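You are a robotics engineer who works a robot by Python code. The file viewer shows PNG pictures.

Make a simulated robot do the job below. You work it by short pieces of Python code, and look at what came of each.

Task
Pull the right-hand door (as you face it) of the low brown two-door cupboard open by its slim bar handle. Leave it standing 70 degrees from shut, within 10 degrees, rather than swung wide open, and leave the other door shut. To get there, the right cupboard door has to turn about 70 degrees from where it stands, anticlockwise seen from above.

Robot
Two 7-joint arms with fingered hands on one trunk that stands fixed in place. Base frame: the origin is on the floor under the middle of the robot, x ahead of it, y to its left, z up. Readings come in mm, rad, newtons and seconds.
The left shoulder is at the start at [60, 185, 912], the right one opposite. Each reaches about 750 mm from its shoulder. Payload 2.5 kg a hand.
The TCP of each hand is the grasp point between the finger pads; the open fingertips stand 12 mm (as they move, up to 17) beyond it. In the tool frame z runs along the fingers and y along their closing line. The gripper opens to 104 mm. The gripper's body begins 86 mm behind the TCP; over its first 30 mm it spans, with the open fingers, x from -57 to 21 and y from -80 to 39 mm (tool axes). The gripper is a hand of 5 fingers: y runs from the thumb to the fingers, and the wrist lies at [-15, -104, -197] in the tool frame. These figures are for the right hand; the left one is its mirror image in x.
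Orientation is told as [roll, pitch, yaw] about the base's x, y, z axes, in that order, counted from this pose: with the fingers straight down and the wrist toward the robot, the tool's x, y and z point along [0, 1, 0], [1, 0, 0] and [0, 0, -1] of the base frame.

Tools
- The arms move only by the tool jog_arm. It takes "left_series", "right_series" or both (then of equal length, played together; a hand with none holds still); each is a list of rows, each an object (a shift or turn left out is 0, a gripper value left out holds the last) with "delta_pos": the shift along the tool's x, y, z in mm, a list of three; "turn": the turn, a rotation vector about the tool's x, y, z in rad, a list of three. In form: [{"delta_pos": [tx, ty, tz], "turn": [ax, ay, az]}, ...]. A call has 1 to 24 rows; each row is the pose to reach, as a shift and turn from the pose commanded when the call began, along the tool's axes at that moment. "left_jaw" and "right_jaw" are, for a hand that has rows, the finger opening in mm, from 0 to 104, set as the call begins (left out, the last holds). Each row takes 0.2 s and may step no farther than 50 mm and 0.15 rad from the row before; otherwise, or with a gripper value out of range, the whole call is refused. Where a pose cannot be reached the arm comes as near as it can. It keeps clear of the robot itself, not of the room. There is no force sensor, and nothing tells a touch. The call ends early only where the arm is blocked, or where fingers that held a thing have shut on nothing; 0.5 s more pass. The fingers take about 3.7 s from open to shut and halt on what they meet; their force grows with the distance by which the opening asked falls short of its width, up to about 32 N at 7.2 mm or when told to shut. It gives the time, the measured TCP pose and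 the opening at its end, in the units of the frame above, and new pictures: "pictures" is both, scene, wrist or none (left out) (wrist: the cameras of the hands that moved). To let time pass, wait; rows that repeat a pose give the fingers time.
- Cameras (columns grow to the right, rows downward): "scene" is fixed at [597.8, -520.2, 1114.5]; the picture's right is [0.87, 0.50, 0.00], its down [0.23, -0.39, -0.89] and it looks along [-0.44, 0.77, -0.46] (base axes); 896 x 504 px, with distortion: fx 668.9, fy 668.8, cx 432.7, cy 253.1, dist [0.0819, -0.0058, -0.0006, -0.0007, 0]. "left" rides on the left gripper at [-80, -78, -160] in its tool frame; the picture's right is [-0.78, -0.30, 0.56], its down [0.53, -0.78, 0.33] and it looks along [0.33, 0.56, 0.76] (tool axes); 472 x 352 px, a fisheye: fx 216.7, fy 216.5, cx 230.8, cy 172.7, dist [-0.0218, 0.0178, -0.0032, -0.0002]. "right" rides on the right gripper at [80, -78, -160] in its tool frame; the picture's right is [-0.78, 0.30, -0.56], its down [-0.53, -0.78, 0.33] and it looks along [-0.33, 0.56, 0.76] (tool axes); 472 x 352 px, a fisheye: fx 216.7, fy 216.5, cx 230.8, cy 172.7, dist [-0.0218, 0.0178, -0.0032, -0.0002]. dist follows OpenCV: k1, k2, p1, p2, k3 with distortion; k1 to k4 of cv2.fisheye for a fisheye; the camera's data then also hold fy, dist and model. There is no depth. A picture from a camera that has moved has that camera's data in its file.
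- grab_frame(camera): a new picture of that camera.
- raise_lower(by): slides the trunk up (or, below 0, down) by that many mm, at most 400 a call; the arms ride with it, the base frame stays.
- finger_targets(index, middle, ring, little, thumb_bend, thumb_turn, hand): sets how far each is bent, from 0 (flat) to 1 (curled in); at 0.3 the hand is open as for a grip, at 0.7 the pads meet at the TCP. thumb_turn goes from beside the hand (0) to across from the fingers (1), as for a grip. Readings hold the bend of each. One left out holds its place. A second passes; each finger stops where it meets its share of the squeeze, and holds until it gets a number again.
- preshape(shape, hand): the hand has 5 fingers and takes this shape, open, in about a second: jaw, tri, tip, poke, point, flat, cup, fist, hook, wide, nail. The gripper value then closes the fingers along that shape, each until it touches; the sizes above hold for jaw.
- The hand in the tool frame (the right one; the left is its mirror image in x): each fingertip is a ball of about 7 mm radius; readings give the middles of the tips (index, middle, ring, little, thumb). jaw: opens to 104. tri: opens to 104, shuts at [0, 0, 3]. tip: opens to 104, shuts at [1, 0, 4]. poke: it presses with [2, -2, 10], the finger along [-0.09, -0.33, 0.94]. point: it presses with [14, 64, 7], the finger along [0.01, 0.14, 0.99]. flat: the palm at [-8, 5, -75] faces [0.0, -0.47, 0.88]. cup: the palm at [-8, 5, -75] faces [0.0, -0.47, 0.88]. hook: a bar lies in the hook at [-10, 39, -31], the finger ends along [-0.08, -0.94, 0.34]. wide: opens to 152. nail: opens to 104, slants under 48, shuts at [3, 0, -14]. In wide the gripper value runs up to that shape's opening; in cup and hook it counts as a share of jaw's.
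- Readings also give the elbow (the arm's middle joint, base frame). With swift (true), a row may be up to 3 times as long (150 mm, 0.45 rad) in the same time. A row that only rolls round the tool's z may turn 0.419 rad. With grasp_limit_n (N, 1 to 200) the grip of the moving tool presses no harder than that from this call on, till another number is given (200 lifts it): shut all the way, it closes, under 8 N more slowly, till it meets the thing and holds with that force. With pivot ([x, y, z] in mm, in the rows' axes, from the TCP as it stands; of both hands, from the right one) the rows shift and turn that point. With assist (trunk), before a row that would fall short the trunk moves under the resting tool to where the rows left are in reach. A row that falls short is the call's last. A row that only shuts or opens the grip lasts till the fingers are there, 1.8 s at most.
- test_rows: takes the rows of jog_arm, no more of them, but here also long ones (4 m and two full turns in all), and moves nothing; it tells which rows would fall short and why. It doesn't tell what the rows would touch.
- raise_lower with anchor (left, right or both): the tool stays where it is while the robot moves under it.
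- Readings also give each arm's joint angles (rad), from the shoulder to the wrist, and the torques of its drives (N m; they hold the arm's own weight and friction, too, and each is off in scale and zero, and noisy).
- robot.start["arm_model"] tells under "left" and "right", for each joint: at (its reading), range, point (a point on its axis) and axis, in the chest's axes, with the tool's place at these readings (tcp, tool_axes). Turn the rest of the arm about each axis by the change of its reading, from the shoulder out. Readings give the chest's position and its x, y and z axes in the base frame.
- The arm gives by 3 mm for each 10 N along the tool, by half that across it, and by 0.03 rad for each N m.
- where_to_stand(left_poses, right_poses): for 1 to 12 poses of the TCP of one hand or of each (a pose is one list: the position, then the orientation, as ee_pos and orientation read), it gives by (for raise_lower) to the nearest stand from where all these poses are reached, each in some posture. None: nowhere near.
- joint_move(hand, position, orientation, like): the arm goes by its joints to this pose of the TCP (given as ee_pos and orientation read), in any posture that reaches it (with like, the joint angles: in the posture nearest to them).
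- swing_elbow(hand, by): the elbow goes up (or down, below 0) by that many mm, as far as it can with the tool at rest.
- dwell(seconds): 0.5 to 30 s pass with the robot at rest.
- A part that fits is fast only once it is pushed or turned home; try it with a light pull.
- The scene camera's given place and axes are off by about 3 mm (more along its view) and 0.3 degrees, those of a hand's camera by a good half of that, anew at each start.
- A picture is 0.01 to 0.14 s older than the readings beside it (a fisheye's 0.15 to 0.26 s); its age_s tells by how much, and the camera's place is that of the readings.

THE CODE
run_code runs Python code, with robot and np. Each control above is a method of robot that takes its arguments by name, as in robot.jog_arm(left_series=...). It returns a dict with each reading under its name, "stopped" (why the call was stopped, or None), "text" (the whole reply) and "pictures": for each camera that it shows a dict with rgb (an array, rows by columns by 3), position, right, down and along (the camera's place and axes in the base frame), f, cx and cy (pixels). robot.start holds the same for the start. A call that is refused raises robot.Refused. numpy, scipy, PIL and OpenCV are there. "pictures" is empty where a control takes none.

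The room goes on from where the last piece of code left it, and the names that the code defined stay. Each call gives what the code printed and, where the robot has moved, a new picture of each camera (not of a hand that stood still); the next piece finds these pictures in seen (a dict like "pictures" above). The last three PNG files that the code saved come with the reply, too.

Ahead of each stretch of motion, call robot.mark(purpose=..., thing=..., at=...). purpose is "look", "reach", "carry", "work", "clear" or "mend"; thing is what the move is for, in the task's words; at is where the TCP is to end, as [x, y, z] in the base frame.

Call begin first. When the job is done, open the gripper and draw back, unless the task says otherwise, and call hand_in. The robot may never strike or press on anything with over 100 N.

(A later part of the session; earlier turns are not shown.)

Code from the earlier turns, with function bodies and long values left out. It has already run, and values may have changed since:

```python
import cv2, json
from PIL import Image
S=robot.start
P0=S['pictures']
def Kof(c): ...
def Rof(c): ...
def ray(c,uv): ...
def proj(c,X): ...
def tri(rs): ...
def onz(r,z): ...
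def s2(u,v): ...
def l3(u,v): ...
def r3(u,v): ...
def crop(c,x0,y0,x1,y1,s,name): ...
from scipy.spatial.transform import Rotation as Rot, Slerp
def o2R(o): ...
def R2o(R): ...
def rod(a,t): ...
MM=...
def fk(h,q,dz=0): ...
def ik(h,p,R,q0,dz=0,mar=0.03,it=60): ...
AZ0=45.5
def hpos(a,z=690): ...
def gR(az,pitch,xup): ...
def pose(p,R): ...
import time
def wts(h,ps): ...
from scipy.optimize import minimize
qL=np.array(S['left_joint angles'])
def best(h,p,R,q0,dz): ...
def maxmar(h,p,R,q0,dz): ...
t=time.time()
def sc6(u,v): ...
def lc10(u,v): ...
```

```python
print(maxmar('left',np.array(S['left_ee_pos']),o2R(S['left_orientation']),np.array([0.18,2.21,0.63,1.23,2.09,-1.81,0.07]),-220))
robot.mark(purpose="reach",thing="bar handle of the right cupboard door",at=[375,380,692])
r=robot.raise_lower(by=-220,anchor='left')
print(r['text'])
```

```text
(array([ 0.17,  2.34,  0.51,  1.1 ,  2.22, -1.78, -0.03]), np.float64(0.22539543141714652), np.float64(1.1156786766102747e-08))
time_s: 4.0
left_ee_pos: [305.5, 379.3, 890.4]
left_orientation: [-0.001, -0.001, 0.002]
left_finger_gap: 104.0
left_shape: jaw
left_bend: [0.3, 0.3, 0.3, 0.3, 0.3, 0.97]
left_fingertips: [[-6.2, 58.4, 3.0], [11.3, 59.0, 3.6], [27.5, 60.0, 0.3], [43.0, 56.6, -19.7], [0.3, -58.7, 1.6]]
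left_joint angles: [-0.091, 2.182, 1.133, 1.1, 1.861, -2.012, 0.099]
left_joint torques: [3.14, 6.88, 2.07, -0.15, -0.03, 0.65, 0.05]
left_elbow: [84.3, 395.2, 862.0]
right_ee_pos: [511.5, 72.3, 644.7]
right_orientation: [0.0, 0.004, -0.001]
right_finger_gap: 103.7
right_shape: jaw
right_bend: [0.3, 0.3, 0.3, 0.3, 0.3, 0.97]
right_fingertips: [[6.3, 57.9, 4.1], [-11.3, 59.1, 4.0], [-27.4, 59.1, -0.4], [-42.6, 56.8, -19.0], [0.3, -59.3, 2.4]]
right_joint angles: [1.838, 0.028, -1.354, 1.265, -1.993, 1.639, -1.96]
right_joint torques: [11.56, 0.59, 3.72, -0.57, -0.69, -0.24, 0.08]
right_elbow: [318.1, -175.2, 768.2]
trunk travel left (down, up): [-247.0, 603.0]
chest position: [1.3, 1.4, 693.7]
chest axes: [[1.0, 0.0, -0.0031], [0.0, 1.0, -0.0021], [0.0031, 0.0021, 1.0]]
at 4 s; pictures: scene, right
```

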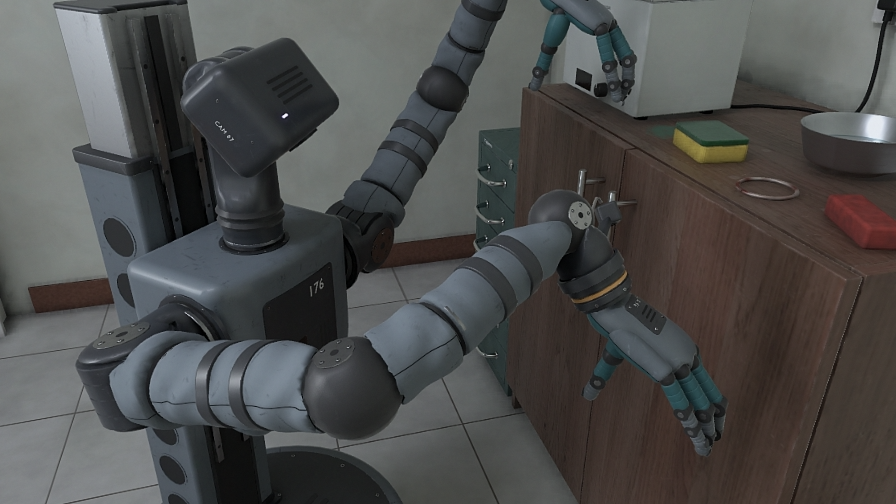

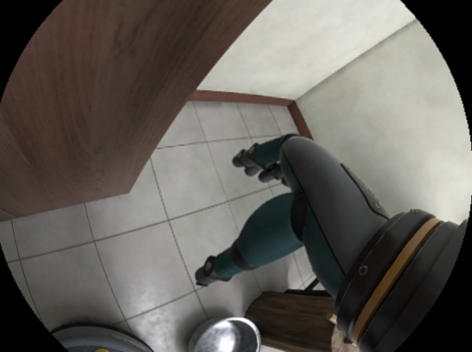

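```python
last=r
def cur(r=None):
    r=r or last
    return np.array(r['right_ee_pos'],float),o2R(r['right_orientation'])
def rows(poses,base):
    p0,Rb=base
    return [dict(delta_pos=[float(x) for x in Rb.T@(p-p0)],turn=[float(x) for x in Rot.from_matrix(Rb.T@R).as_rotvec()]) for p,R in poses]
def interp(A,B,ts):
    rv=Rot.from_matrix(A[1].T@B[1]).as_rotvec()
    return [(A[0]+(B[0]-A[0])*t,A[1]@Rot.from_rotvec(rv*t).as_matrix()) for t in ts]
def ease(n,k=0.25):
    t=(np.arange(n)+.5)/n; v=np.minimum(1,np.minimum(t,1-t)/k+0.15); return np.cumsum(v)/v.sum()
NO=np.array([-0.7009,-0.7133,0]); DC=np.array([653.7,158.3,0])
PITCH=11;OFF=54;ZG=692
Rg=gR(AZ0+OFF,PITCH,True)
DEPTH=5
G=(hpos(0,ZG)+DEPTH*Rg[:,2],Rg)
PRE=(hpos(0,ZG)-50*Rg[:,2]-2*Rg[:,1],Rg)
app=interp(cur(),PRE,ease(15))
for i,(p,R) in enumerate(app):
    g=max(34,104-28*0.2*i)/2+7
    pts=np.array([[6,g+8,8],[-50,g+8,0],[24,g+15,-40],[-58,g+15,-50],[80,-78,-160],[-15,-104,-197]])
    print(i,p.round(),((pts@R.T+p-DC)@NO).round())
def arc(a,o1=30):
    R=gR(AZ0+a+OFF+(o1-OFF)*a/70,PITCH,True); return (hpos(a,ZG)+DEPTH*R[:,2],R)
for o1 in (54,40,30):
    E=arc(70,o1)
    seq=app[1::2]+[PRE]+interp(PRE,G,[.5,1])+[arc(a,o1) for a in (3,6,10,15,20,30,40,50,60,70)]+[(E[0]-50*E[1][:,2],E[1])]
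    print(o1,len(seq),robot.test_rows(right_series=rows(seq,cur()))['text'])
```

```text
0 [508.  78. 646.] [107. 147.  91. 149. 160. 246.]
1 [503.  90. 649.] [105. 145.  90. 148. 163. 250.]
2 [494. 107. 652.] [100. 139.  88. 146. 168. 256.]
3 [483. 127. 657.] [ 93. 132.  85. 142. 174. 263.]
4 [473. 148. 662.] [ 87. 125.  83. 137. 181. 269.]
5 [462. 169. 666.] [ 81. 117.  80. 132. 187. 274.]
6 [452. 190. 671.] [ 75. 109.  78. 126. 193. 278.]
7 [441. 211. 675.] [ 69. 100.  75. 120. 199. 281.]
8 [430. 231. 680.] [ 64.  92.  73. 113. 204. 283.]
9 [420. 252. 685.] [ 58.  83.  70. 105. 209. 283.]
10 [409. 273. 689.] [ 53.  74.  67.  97. 212. 281.]
11 [399. 294. 694.] [ 47.  65.  64.  89. 215. 278.]
12 [390. 311. 698.] [ 44.  58.  62.  82. 216. 274.]
13 [384. 322. 700.] [ 41.  53.  60.  77. 216. 271.]
14 [381. 328. 702.] [ 39.  50.  59.  74. 216. 269.]
54 21 right hand would fall short: row 21 (row 21: joint 5, 6 at its end (1 is at the shoulder); short by 6.0 mm and 0.0 rad; the last pose is in reach with the trunk moved by 50.0 mm; with assist the robot looks for a place from which the rows are in reach)
right fingertips at the last pose, as now bent (base frame): [[411.0, 20.0, 706.0], [413.0, 20.0, 689.0], [421.0, 19.0, 673.0], [441.0, 13.0, 662.0], [392.0, -96.0, 700.0]]
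40 21 every row is in reach
right fingertips at the last pose, as now bent (base frame): [[421.0, 6.0, 706.0], [424.0, 6.0, 689.0], [431.0, 3.0, 673.0], [449.0, -8.0, 662.0], [375.0, -101.0, 700.0]]
30 21 every row is in reach
right fingertips at the last pose, as now bent (base frame): [[427.0, -5.0, 706.0], [429.0, -5.0, 689.0], [435.0, -9.0, 673.0], [452.0, -23.0, 662.0], [363.0, -103.0, 700.0]]
at 4 s; pictures: scene
```

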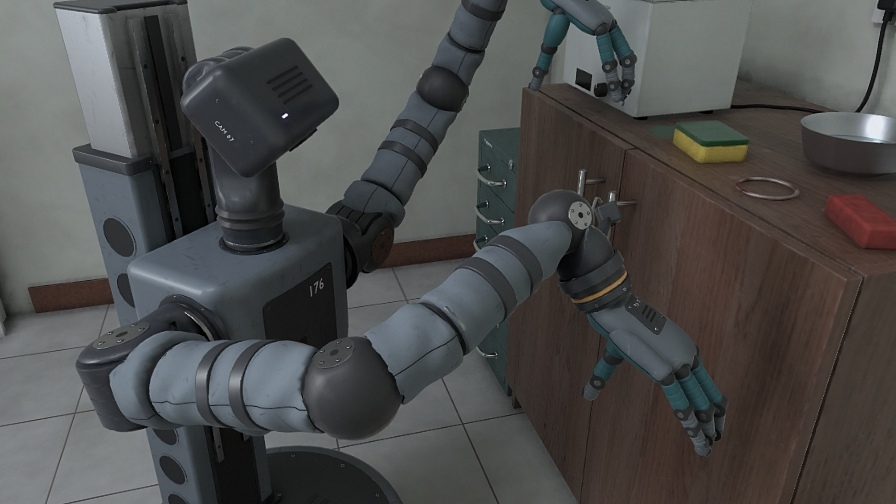

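```python
robot.mark(purpose="reach",thing="bar handle of the right cupboard door",at=[float(x) for x in G[0]])
last=robot.jog_arm(right_series=rows(app,cur()),right_jaw=34)
print(last['text']); print(PRE[0],R2o(PRE[1]))
CMD=PRE
PL=robot.grab_frame(camera='left')['pictures']['left']
PR=robot.grab_frame(camera='right')['pictures']['right']
def overlay(c,pts,name,s=3,box=None,lines=()):
    x0,y0,x1,y1=box or (0,0,c['rgb'].shape[1],c['rgb'].shape[0])
    a=cv2.resize(c['rgb'][y0:y1,x0:x1],None,fx=s,fy=s,interpolation=cv2.INTER_CUBIC)
    a=(255*(a/255.)**0.75).astype(np.uint8)
    T=lambda P:((proj(c,P)-[x0,y0]+.5)*s-.5)
    for L in lines:
        for u in T(np.linspace(L[0],L[1],40)): cv2.circle(a,tuple(int(round(x)) for x in u),1,(255,255,0),-1)
    if len(pts):
        for u in T(pts): cv2.circle(a,tuple(int(round(x)) for x in u),3,(0,255,0),-1)
    Image.fromarray(a).save(name)
def tips(r=None):
    r=r or last; p,R=cur(r); return np.array(r['right_fingertips'])@R.T+p
pts=np.vstack([[hpos(0,z) for z in (757,737.5,692,610,590)],[[403.5,405,737.5],[403.5,405,610]],tips()])
overlay(PR,pts,'c1.png',5,(100,60,380,300)); overlay(PL,pts,'c2.png',6,(200,90,400,270))
```

```text
time_s: 8.2
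left_ee_pos: [305.6, 379.3, 890.0]
left_orientation: [0.001, -0.001, 0.002]
left_finger_gap: 104.0
left_shape: jaw
left_bend: [0.3, 0.3, 0.3, 0.3, 0.3, 0.97]
left_fingertips: [[-6.2, 58.4, 3.0], [11.3, 59.0, 3.6], [27.5, 60.0, 0.3], [43.0, 56.6, -19.7], [0.3, -58.7, 1.6]]
left_joint angles: [-0.093, 2.18, 1.134, 1.105, 1.861, -2.012, 0.103]
left_joint torques: [2.93, 7.18, 2.1, -0.45, -0.04, 0.66, 0.04]
left_elbow: [84.3, 395.2, 862.0]
right_ee_pos: [380.3, 328.4, 700.1]
right_orientation: [1.376, 0.0, 0.168]
right_finger_gap: 35.7
right_shape: jaw
right_bend: [0.57, 0.57, 0.57, 0.57, 0.56, 1.0]
right_fingertips: [[5.9, 24.8, 4.1], [-11.0, 24.0, 3.4], [-27.3, 24.7, -0.5], [-42.0, 27.4, -12.6], [-0.1, -24.8, 3.6]]
right_joint angles: [1.424, -0.129, -1.321, 1.625, -2.724, 0.759, -0.714]
right_joint torques: [10.38, -1.47, 5.23, 0.72, -0.57, -0.71, -0.04]
right_elbow: [323.5, -134.8, 659.7]
right joints allow a turn about the tool's z of: [1.222, -0.175]
trunk travel left (down, up): [-247.0, 603.0]
chest position: [1.0, 1.8, 693.9]
chest axes: [[1.0, 0.0, -0.0028], [0.0, 1.0, -0.0026], [0.0028, 0.0026, 1.0]]
[381.13 328.26 701.54] [1.38 0.   0.17]
at 8 s; pictures: scene, right, c1.png, c2.png
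```

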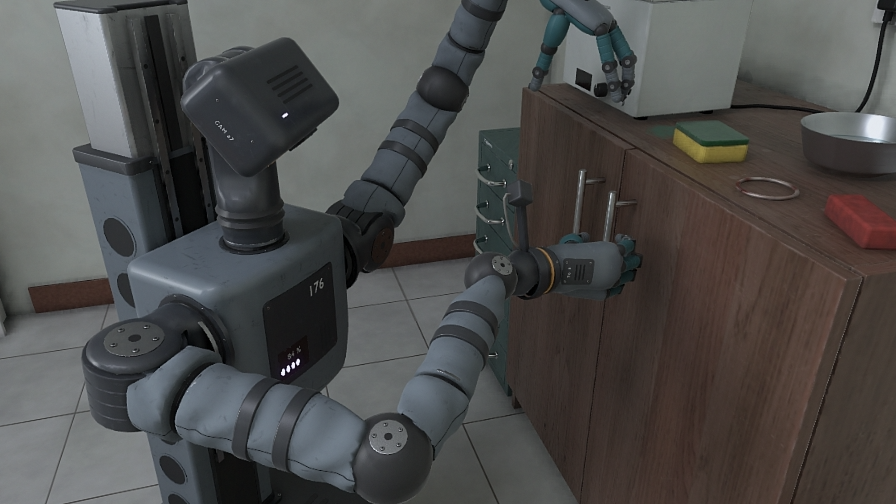

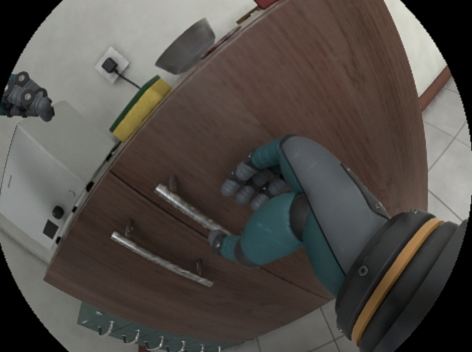

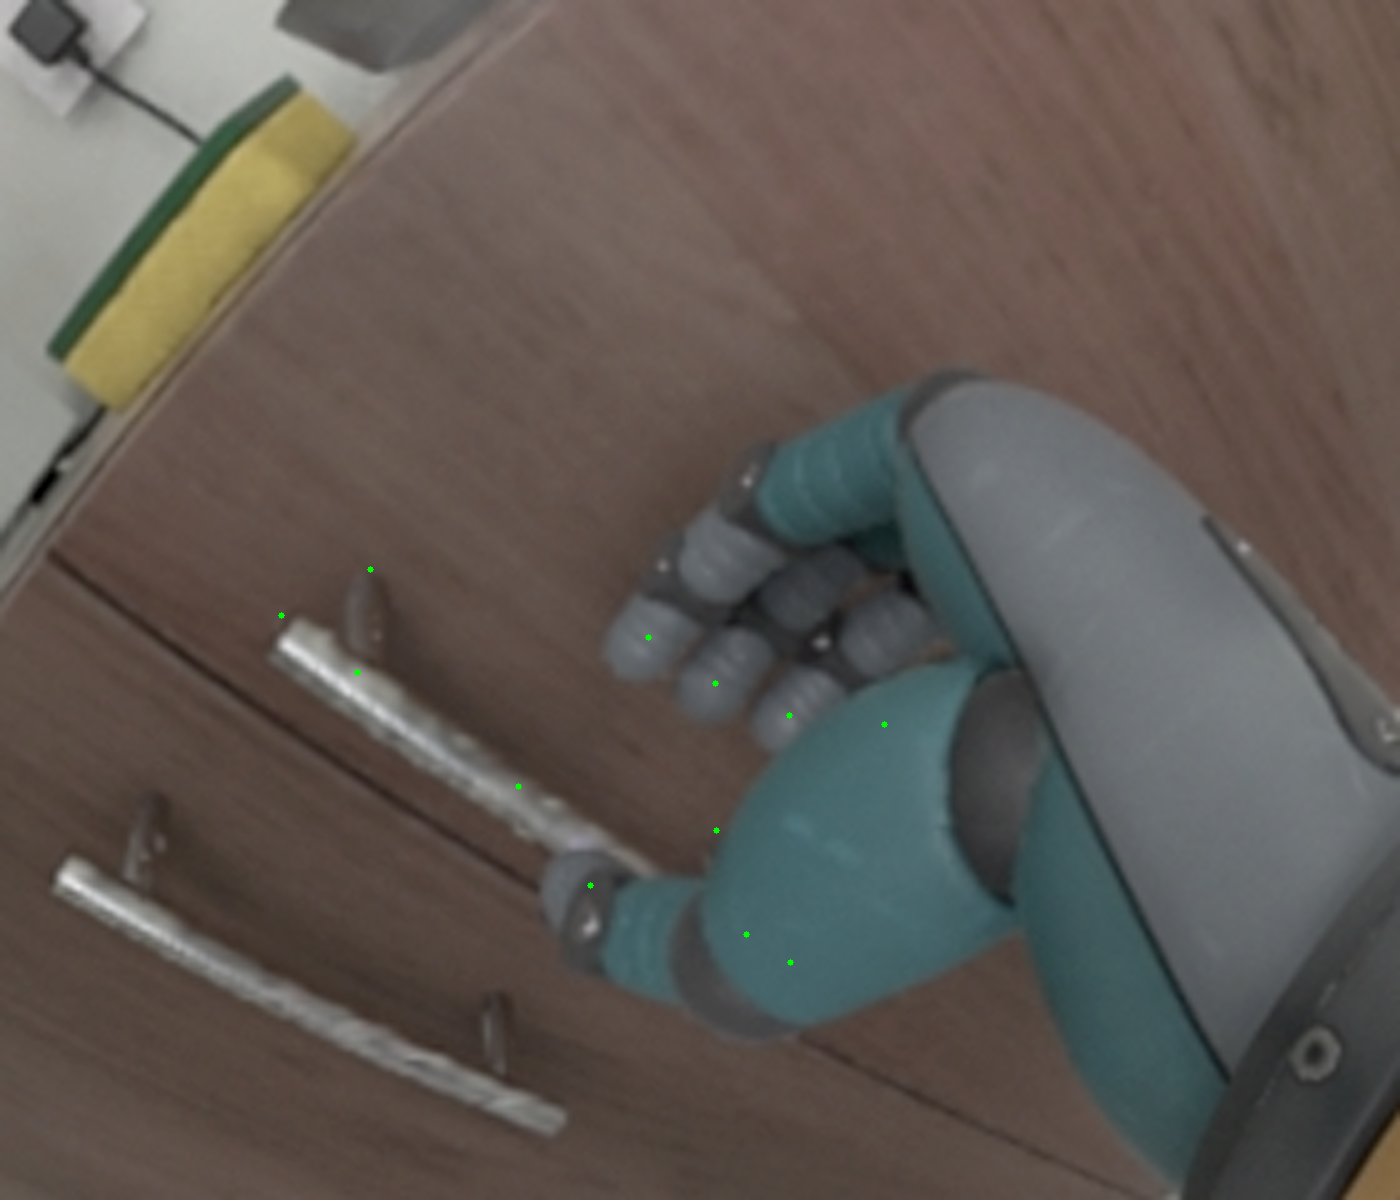

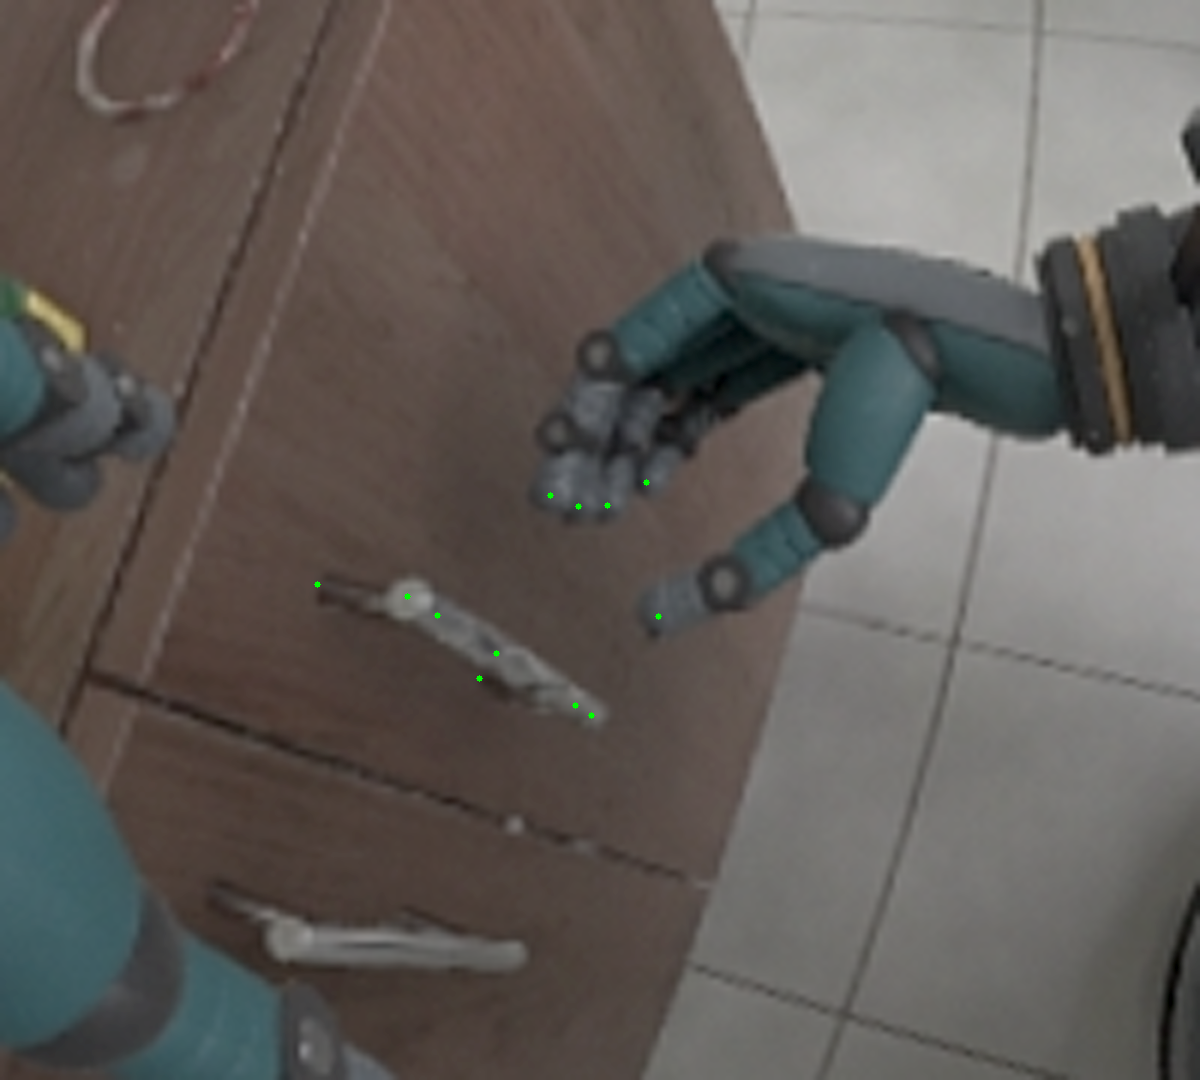

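```python
def rb(c,box,s,u,v): return ray(c,(box[0]+(u+.5)/s-.5,box[1]+(v+.5)/s-.5))
a=lambda u,v: rb(PR,(100,60),5,u,v); b=lambda u,v: rb(PL,(200,90),6,u,v)
T1=tri([a(286,637),b(410,599)]);print('bar top',T1)
T2=tri([a(366,585),b(324,588)]);print('post root',T2)
print('L top',tri([a(62,873),b(290,940)]))
p,R=cur()
for n,X in (('DIP',tri([a(663,566),b(556,432)])),('PIP',tri([a(747,481),b(597,354)])),('thumb IP',tri([a(590,925),b(722,581)]))):
    print(n,R.T@(X[0]-p),X[1])
print('bar in tool',R.T@(np.r_[T1[0][:2],690.5]-p))
```

```text
bar top (array([373.54, 377.32, 754.34]), [1.4, 1.4])
post root (array([400.34, 403.92, 736.92]), [1.0, 1.0])
L top (array([306.82, 443.38, 754.44]), [1.5, 1.5])
DIP [ 15.28  31.08 -11.14] [1.4, 1.4]
PIP [ 17.57  37.18 -36.03] [1.4, 1.4]
thumb IP [  9.21 -36.27 -18.53] [1.7, 1.7]
bar in tool [ 0.14  1.51 50.29]
at 8 s; pictures: none, as the robot has not moved
```

```python
HB=np.array([373.8,377.2])
G=(hpos(0,ZG)+DEPTH*Rg[:,2],Rg)
last=robot.jog_arm(right_series=rows(interp(CMD,G,[.25,.55,.8,.94,1]),CMD)); CMD=G
print(last['stopped'],last['right_ee_pos'],G[0],last['right_joint angles'],last['right_joint torques'],last['right_fingertips'])
if last['stopped'] is None and np.linalg.norm(cur()[0]-G[0])<4:
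    last=robot.jog_arm(right_series=[dict(delta_pos=[0,0,0])],right_jaw=0)
print(last['text'])
def look(boxR=(100,60,380,300),boxL=(200,60,440,280)):
    global PL,PR
    PL=robot.grab_frame(camera='left')['pictures']['left']
    PR=robot.grab_frame(camera='right')['pictures']['right']
    overlay(PR,tips(),'c1.png',4,boxR); overlay(PL,tips(),'c2.png',5,boxL)
look()
```

```text
None [369.6, 381.7, 692.2] [372.99 382.04 691.05] [1.59, -0.3, -1.508, 1.4, -2.8, 0.649, -0.422] [9.88, -0.21, 4.9, -0.32, -0.73, -0.34, 0.04] [[5.9, 24.8, 4.1], [-11.0, 24.0, 3.4], [-27.3, 24.7, -0.5], [-42.0, 27.4, -12.6], [-0.1, -24.8, 3.6]]
time_s: 12.0
left_ee_pos: [305.3, 379.7, 889.9]
left_orientation: [-0.001, -0.001, 0.002]
left_finger_gap: 104.0
left_shape: jaw
left_bend: [0.3, 0.3, 0.3, 0.3, 0.3, 0.97]
left_fingertips: [[-6.2, 58.4, 3.0], [11.3, 59.0, 3.6], [27.5, 60.0, 0.3], [43.0, 56.6, -19.7], [0.3, -58.7, 1.6]]
left_joint angles: [-0.091, 2.173, 1.134, 1.119, 1.861, -2.011, 0.11]
left_joint torques: [2.82, 7.64, 2.02, -0.43, -0.02, 0.68, 0.07]
left_elbow: [81.9, 397.6, 860.5]
right_ee_pos: [367.7, 384.8, 691.2]
right_orientation: [1.372, -0.001, 0.173]
right_finger_gap: 1.0
right_shape: jaw
right_bend: [0.7, 0.7, 0.67, 0.71, 0.69, 1.0]
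right_fingertips: [[6.9, 5.1, 3.9], [-10.0, 7.9, 3.0], [-27.1, 12.1, -1.8], [-41.5, 4.1, -12.3], [-0.6, -5.1, 1.3]]
right_joint angles: [1.595, -0.304, -1.51, 1.401, -2.794, 0.651, -0.426]
right_joint torques: [9.97, 1.84, 5.43, -1.05, -0.57, 0.08, 0.19]
right_elbow: [310.8, -84.4, 701.2]
right joints allow a turn about the tool's z of: [0.524, 0.0]
trunk travel left (down, up): [-247.0, 603.0]
chest position: [2.3, 2.9, 694.0]
chest axes: [[1.0, 0.0004, -0.0026], [-0.0004, 1.0, -0.0036], [0.0026, 0.0036, 1.0]]
at 12 s; pictures: scene, right, c1.png, c2.png
```

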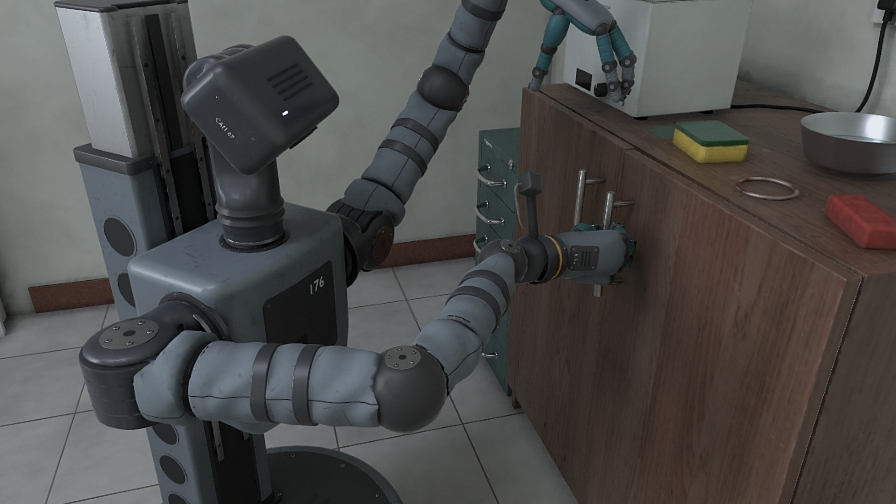

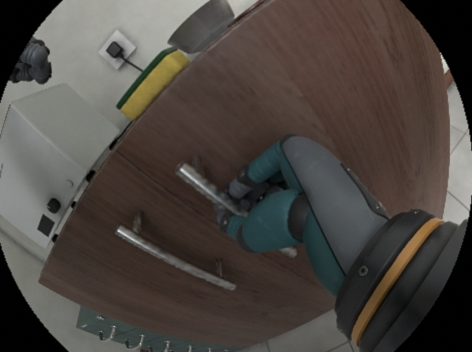

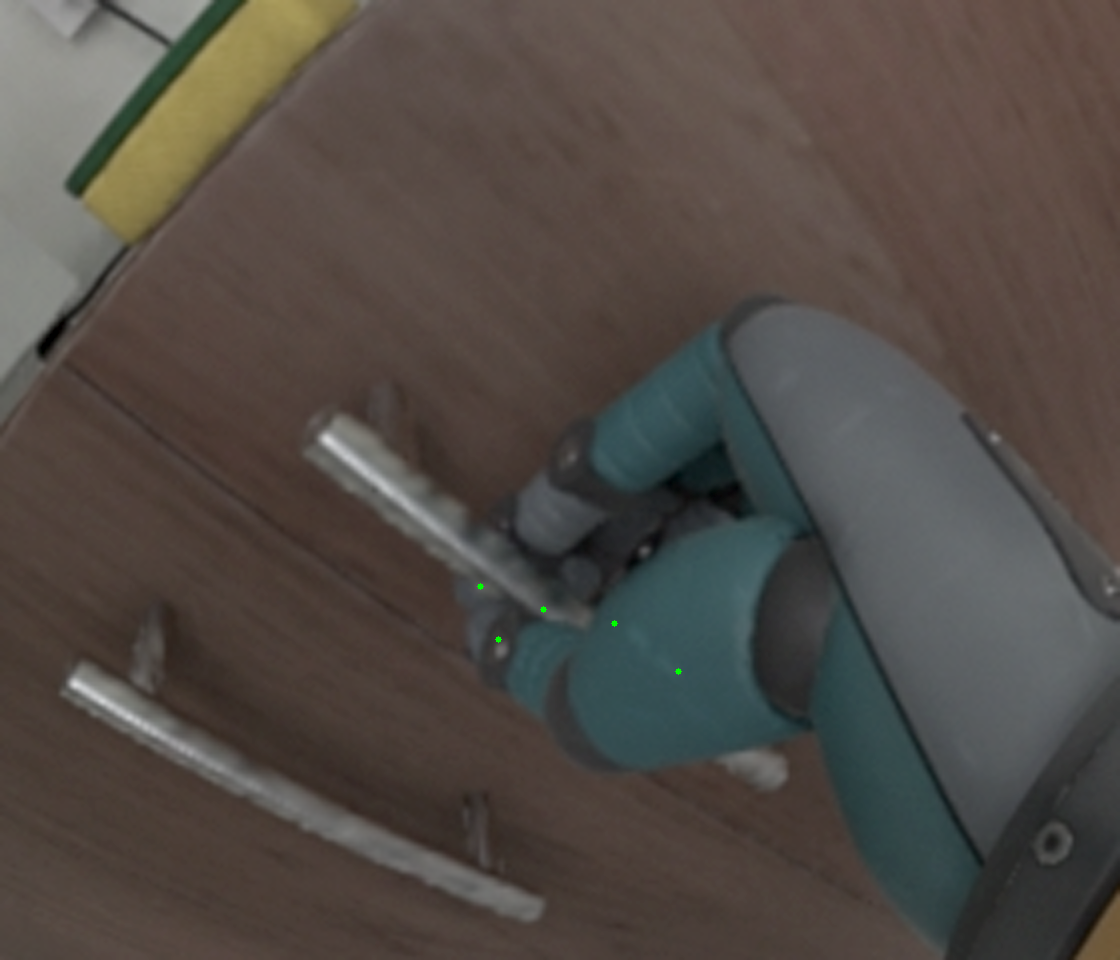

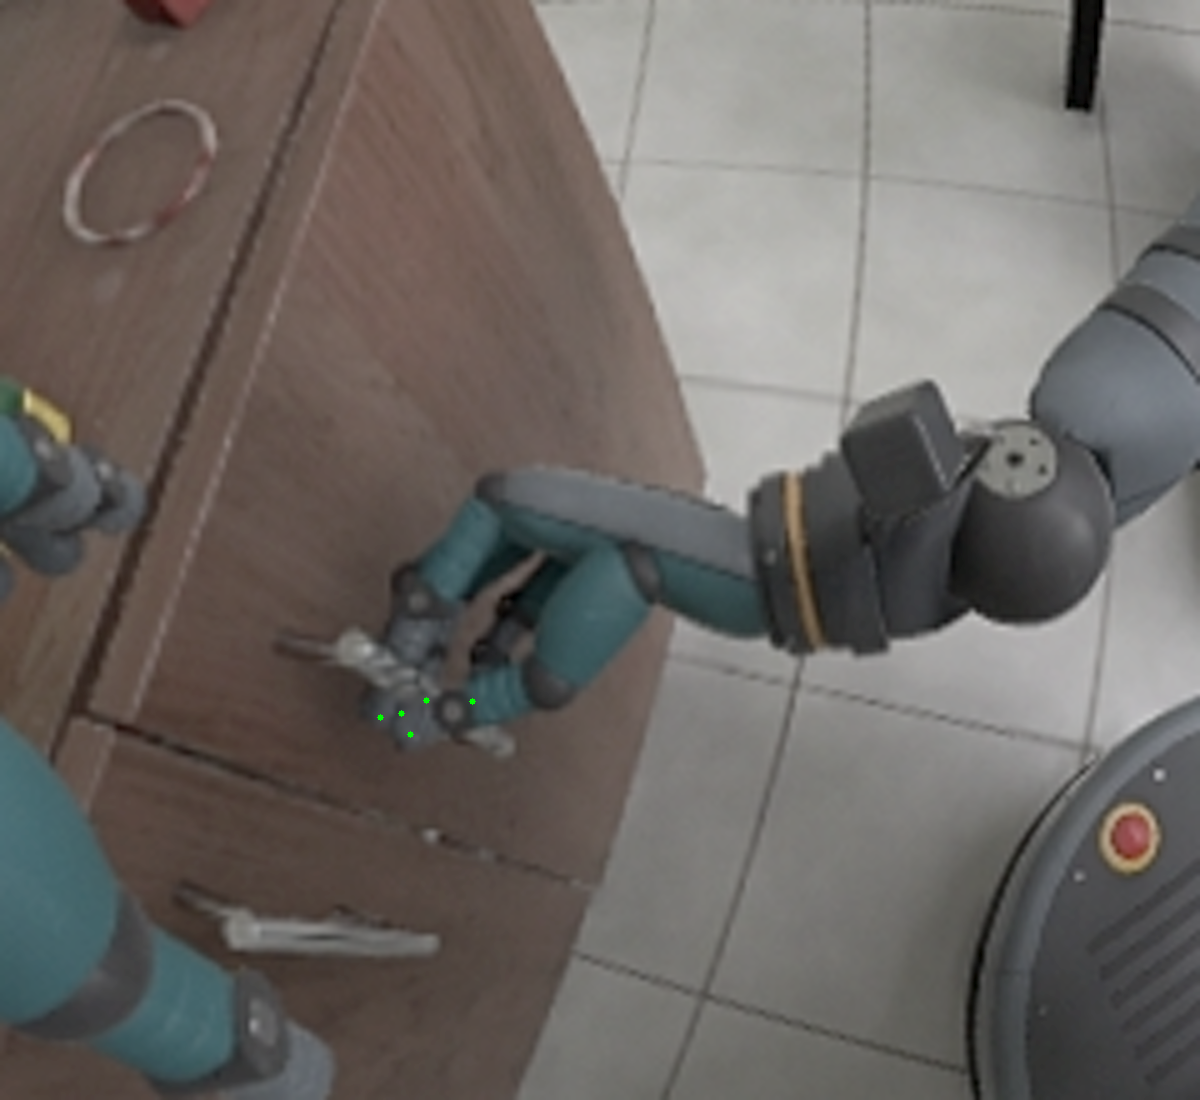

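```python
a=lambda u,v: rb(PR,(100,60),4,u,v); b=lambda u,v: rb(PL,(200,60),5,u,v)
T1=tri([a(323,432),b(353,647)]);print('bar top',T1)
p,R=cur()
print('bar in tool',R.T@(np.r_[T1[0][:2],693]-p),' meas-cmd in tool',R.T@(p-CMD[0]))
BT=np.array([0,1.,-12.])
def arc(a,o1=36):
    R=gR(AZ0+a+OFF+(o1-OFF)*np.clip((a-10)/60,0,1),PITCH,True); return (hpos(a,693.3)-R@BT,R)
A1=0.5+39.5*ease(16,0.25); print(A1)
print(arc(0.5)[0],arc(A1[0])[0])
print(robot.test_rows(right_series=rows([arc(x) for x in list(A1)+[50,60,70]],CMD))['text'])
```

```text
bar top (array([372.25, 374.39, 753.78]), [1.3, 1.3])
bar in tool [ -0.42   2.69 -11.17]  meas-cmd in tool [ 0.87 -4.74  3.53]
[ 1.33  2.9   5.23  8.23 11.24 14.24 17.25 20.25 23.25 26.26 29.26 32.27
 35.27 37.6  39.17 40.  ]
[368.93 386.13 691.01] [365.77 381.93 691.01]
every row is in reach
right fingertips at the last pose, as now bent (base frame): [[347.0, -20.0, 697.0], [353.0, -19.0, 681.0], [361.0, -19.0, 665.0], [369.0, -32.0, 652.0], [346.0, -30.0, 691.0]]
at 12 s; pictures: scene
```

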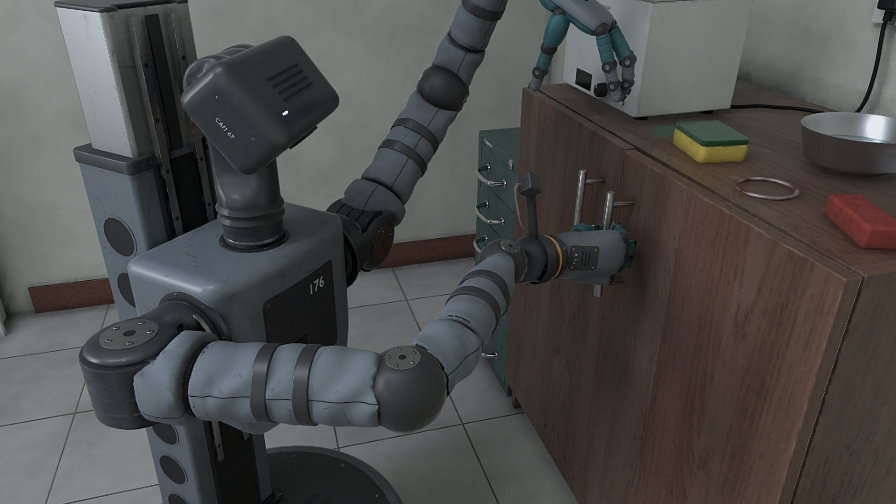

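```python
BT=np.array([0,2.,-12.])
robot.mark(purpose="work",thing="right cupboard door, by its bar handle",at=[float(x) for x in arc(70)[0]])
seq=[arc(x) for x in A1]
last=robot.jog_arm(right_series=rows(seq,CMD)); CMD=seq[-1]
print(last['text']); p,R=cur(); print(CMD[0],R2o(CMD[1]),R.T@(p-CMD[0]))
look(boxL=(220,0,472,230))
```

```text
time_s: 15.6
left_ee_pos: [305.6, 379.2, 889.9]
left_orientation: [0.001, -0.001, 0.002]
left_finger_gap: 104.0
left_shape: jaw
left_bend: [0.3, 0.3, 0.3, 0.3, 0.3, 0.97]
left_fingertips: [[-6.2, 58.4, 3.0], [11.3, 59.0, 3.6], [27.5, 60.0, 0.3], [43.0, 56.6, -19.7], [0.3, -58.7, 1.6]]
left_joint angles: [-0.096, 2.185, 1.133, 1.093, 1.859, -2.011, 0.096]
left_joint torques: [3.27, 6.99, 1.86, -0.52, -0.07, 0.67, -0.02]
left_elbow: [87.0, 393.6, 857.9]
right_ee_pos: [287.9, 151.7, 690.6]
right_orientation: [1.373, -0.012, 0.721]
right_finger_gap: 0.6
right_shape: jaw
right_bend: [0.7, 0.71, 0.68, 0.71, 0.69, 1.0]
right_fingertips: [[5.8, 4.0, 3.4], [-10.5, 5.9, 1.8], [-26.7, 11.3, -0.6], [-43.2, 4.7, -13.1], [1.5, -4.9, 0.6]]
right_joint angles: [1.967, 0.541, -1.918, 2.066, -2.367, -0.232, -0.705]
right_joint torques: [8.81, 2.02, 3.29, -5.04, 0.63, 0.73, 0.41]
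right_elbow: [289.4, -310.3, 778.4]
right joints allow a turn about the tool's z of: [2.094, -2.618]
trunk travel left (down, up): [-247.0, 603.0]
chest position: [2.1, 1.4, 691.3]
chest axes: [[1.0, 0.0, -0.0014], [0.0, 1.0, -0.0015], [0.0014, 0.0015, 1.0]]
[294.95 151.89 691.01] [1.38 0.   0.71] [ 0.55 -5.43  4.49]
at 16 s; pictures: scene, right, c1.png, c2.png
```

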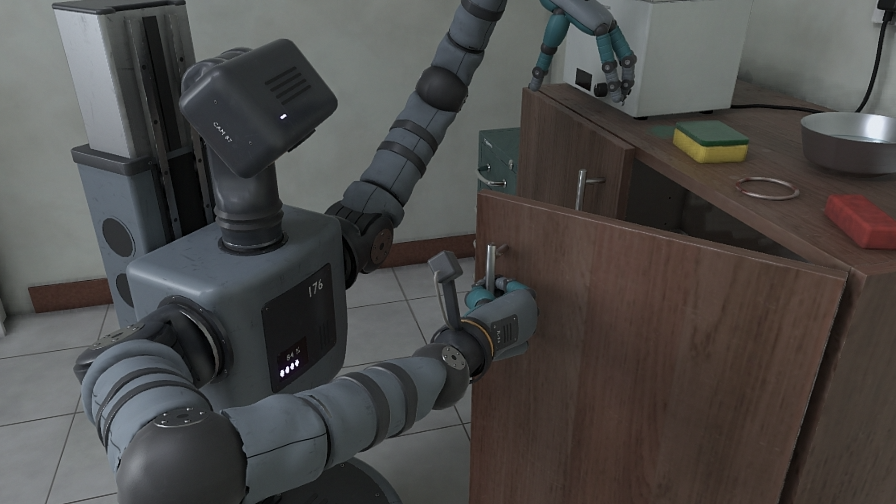

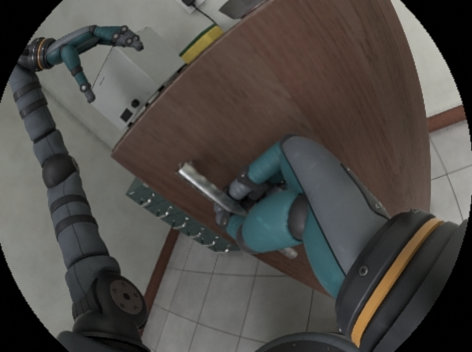

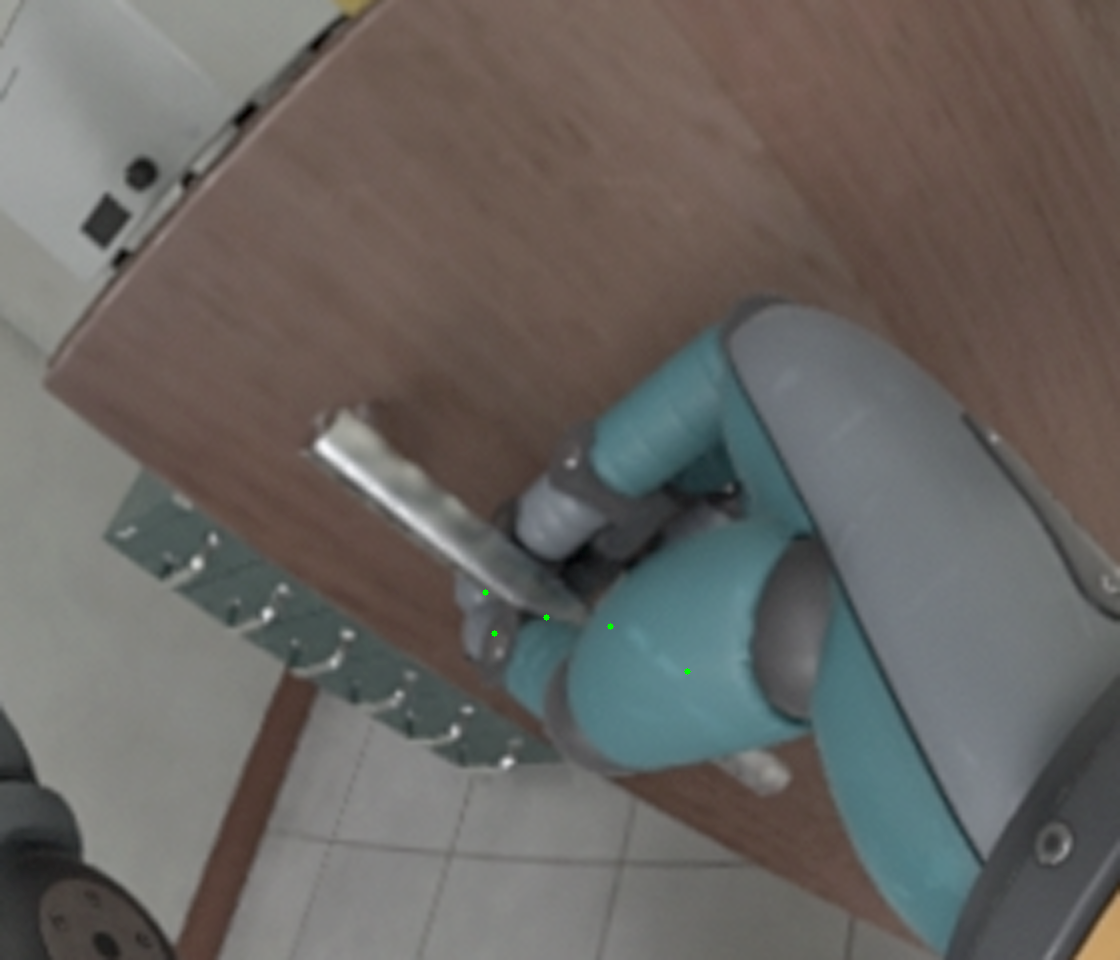

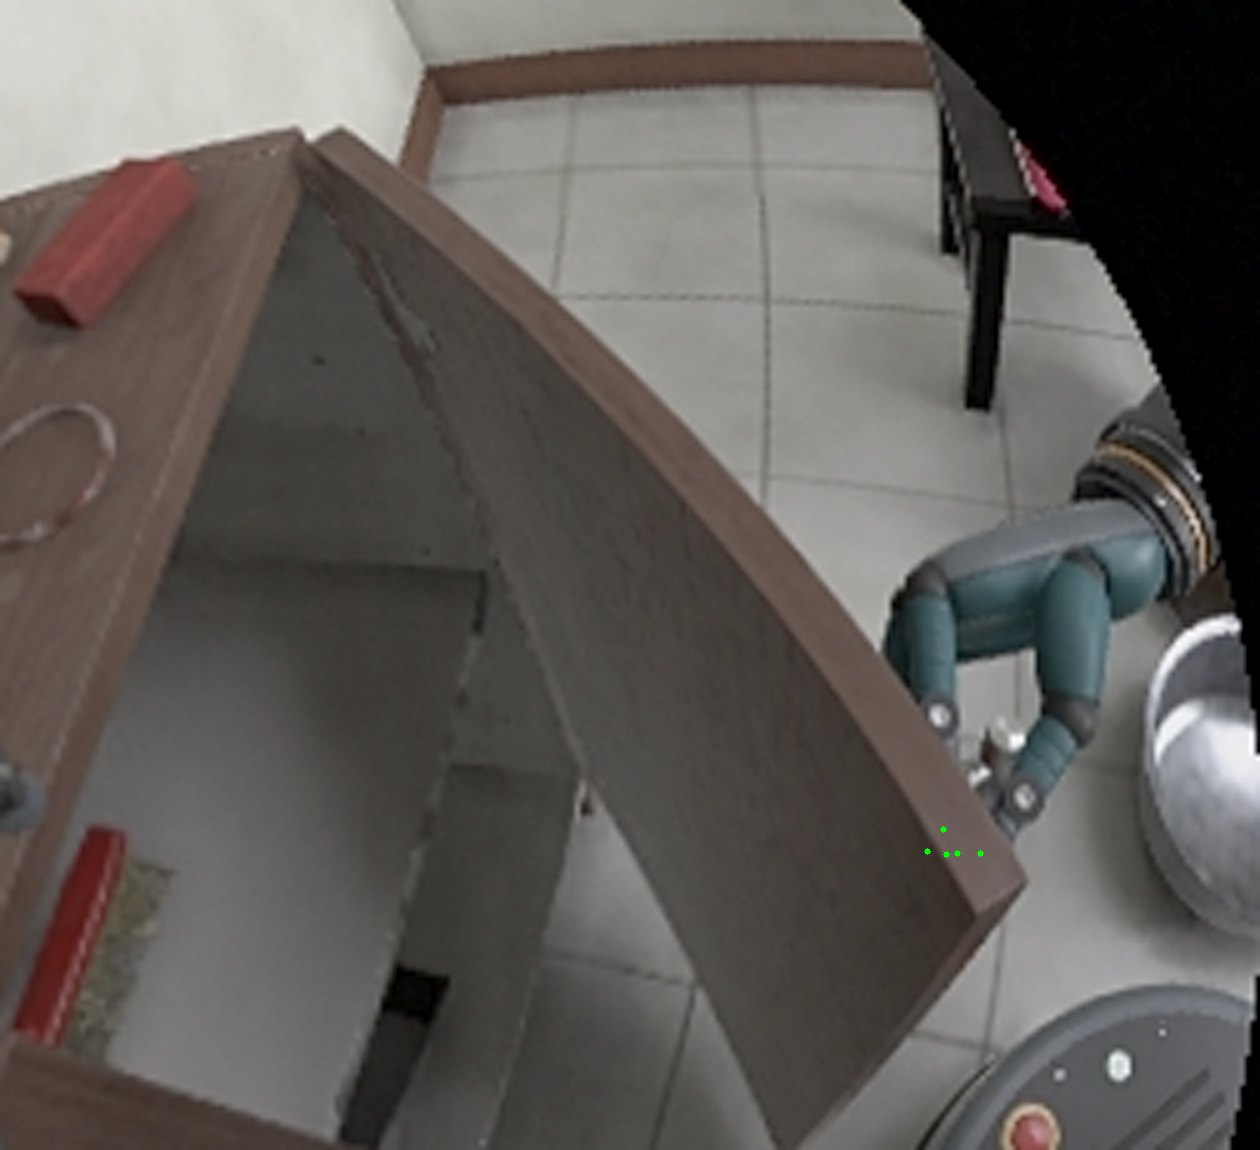

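```python
PS=seen['scene']
a=lambda u,v: rb(PR,(100,60),4,u,v); b=lambda u,v: rb(PL,(220,0),5,u,v)
F=tri([a(45,383),b(1026,880),ray(PS,(477.5,194))]);print('free corner',F)
Hc=tri([b(341,127),ray(PS,(847,279))]);print('hinge corner',Hc)
T1=tri([a(323,432),b(1006,738),ray(PS,(491.5,246))]);print('bar',T1)
ang=np.degrees(np.arctan2(*(F[0]-Hc[0])[[1,0]]))%360; a0=np.degrees(np.arctan2(437.4-158.3,370-653.7));print(ang,a0,ang-a0)
Rz=rod([0,0,1],np.radians(ang-a0))[:2,:2]
print('hinge from bar',np.linalg.solve(np.eye(2)-Rz,T1[0][:2]-Rz@HB),'from corner',np.linalg.solve(np.eye(2)-Rz,F[0][:2]-Rz@np.array([370.7,436.5])))
p,R=cur();print('bar by hand',p+R@BT)
HG=np.array([653.,157.]); print(hpos(40))
A2=40+30.3*ease(13,0.3)
for o1 in (45,40,36):
    E=arc(70.3,o1)
    print(o1,robot.test_rows(right_series=rows([arc(x,o1) for x in A2]+[(E[0]-d*E[1][:,2],E[1]) for d in (20,40,60)],CMD))['text'])
```

```text
free corner (array([255.64, 186.87, 797.74]), [0.7, 0.5, 1.2])
hinge corner (array([652.72, 155.71, 799.6 ]), [2.5, 2.5])
bar (array([296.08, 145.37, 752.73]), [0.7, 1.2, 1.8])
175.51354935777434 135.46829196332706 40.045257394447276
hinge from bar [653.03 154.64] from corner [655.67 153.81]
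bar by hand [297.15 144.16 692.98]
[297.58 146.22 690.  ]
45 every row is in reach
right fingertips at the last pose, as now bent (base frame): [[390.0, -44.0, 708.0], [396.0, -44.0, 692.0], [403.0, -41.0, 676.0], [415.0, -52.0, 663.0], [391.0, -54.0, 703.0]]
40 every row is in reach
right fingertips at the last pose, as now bent (base frame): [[389.0, -48.0, 708.0], [394.0, -48.0, 692.0], [402.0, -46.0, 676.0], [413.0, -58.0, 663.0], [389.0, -58.0, 703.0]]
36 every row is in reach
right fingertips at the last pose, as now bent (base frame): [[388.0, -51.0, 708.0], [393.0, -51.0, 692.0], [401.0, -50.0, 676.0], [411.0, -62.0, 663.0], [387.0, -60.0, 703.0]]
at 16 s; pictures: scene
```

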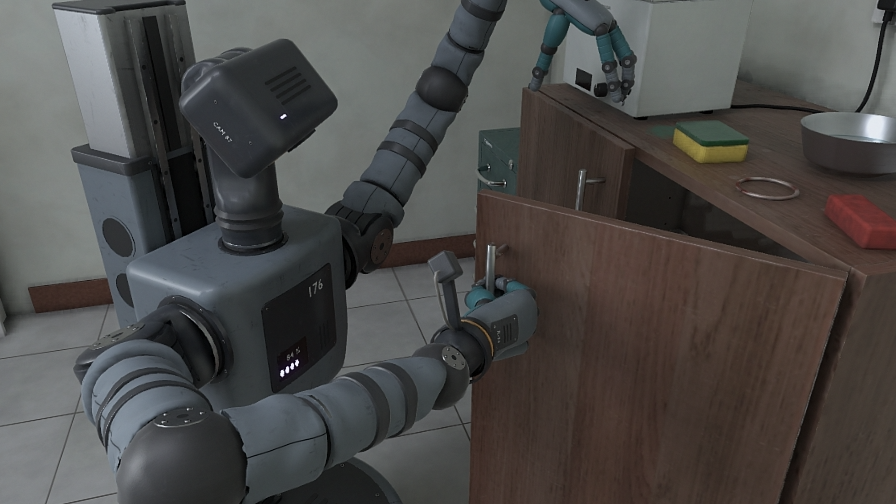

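```python
import re,ast
def cmd_off(C):
    t=robot.test_rows(right_series=[dict(delta_pos=[0,0,0])])['text']
    f=np.array(ast.literal_eval(t[t.index('[['):t.rindex(']]')+2]))
    return (f-(np.array(last['right_fingertips'])@C[1].T+C[0])).mean(0)
off=cmd_off(CMD); print('cmd offset',off)
if np.linalg.norm(off)<8: CMD=(CMD[0]+off,CMD[1])
HG=np.array([653.3,155.7])
seq=[arc(x,36) for x in 40+30*ease(13,0.3)]
robot.mark(purpose="work",thing="right cupboard door, by its bar handle",at=[float(x) for x in seq[-1][0]])
last=robot.jog_arm(right_series=rows(seq,CMD)); CMD=seq[-1]
print(last['text']); p,R=cur(); print(CMD[0],R2o(CMD[1]),R.T@(p-CMD[0]))
look(boxL=(220,0,472,230))
```

```text
cmd offset [-2.17 -0.92 -0.36]
time_s: 18.5
left_ee_pos: [305.1, 379.3, 890.2]
left_orientation: [-0.001, -0.001, 0.002]
left_finger_gap: 104.0
left_shape: jaw
left_bend: [0.3, 0.3, 0.3, 0.3, 0.3, 0.97]
left_fingertips: [[-6.2, 58.4, 3.0], [11.3, 59.0, 3.6], [27.5, 60.0, 0.3], [43.0, 56.6, -19.7], [0.3, -58.7, 1.6]]
left_joint angles: [-0.093, 2.182, 1.133, 1.094, 1.859, -2.012, 0.096]
left_joint torques: [2.7, 6.97, 1.84, -0.7, -0.03, 0.67, -0.01]
left_elbow: [82.5, 396.0, 862.9]
right_ee_pos: [338.9, -28.0, 690.2]
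right_orientation: [1.375, 0.001, 1.078]
right_finger_gap: 0.1
right_shape: jaw
right_bend: [0.7, 0.72, 0.69, 0.71, 0.7, 1.0]
right_fingertips: [[7.3, 4.1, 5.2], [-10.8, 3.0, 1.6], [-26.7, 10.4, -1.5], [-41.3, 8.2, -12.8], [1.5, -3.9, 1.2]]
right_joint angles: [2.112, 0.682, -2.309, 1.555, -2.78, -1.316, -0.429]
right_joint torques: [9.67, -1.31, 4.29, -1.79, 0.96, -0.54, 0.05]
right_elbow: [253.3, -343.8, 793.3]
right joints allow a turn about the tool's z of: [0.524, -1.571]
trunk travel left (down, up): [-247.0, 603.0]
chest position: [2.1, 0.9, 691.4]
chest axes: [[1.0, 0.0, -0.003], [0.0, 1.0, -0.001], [0.003, 0.001, 1.0]]
[338.26 -27.32 691.01] [1.38 0.   1.07] [-0.97 -0.29 -0.71]
at 18 s; pictures: scene, right, c1.png, c2.png
```

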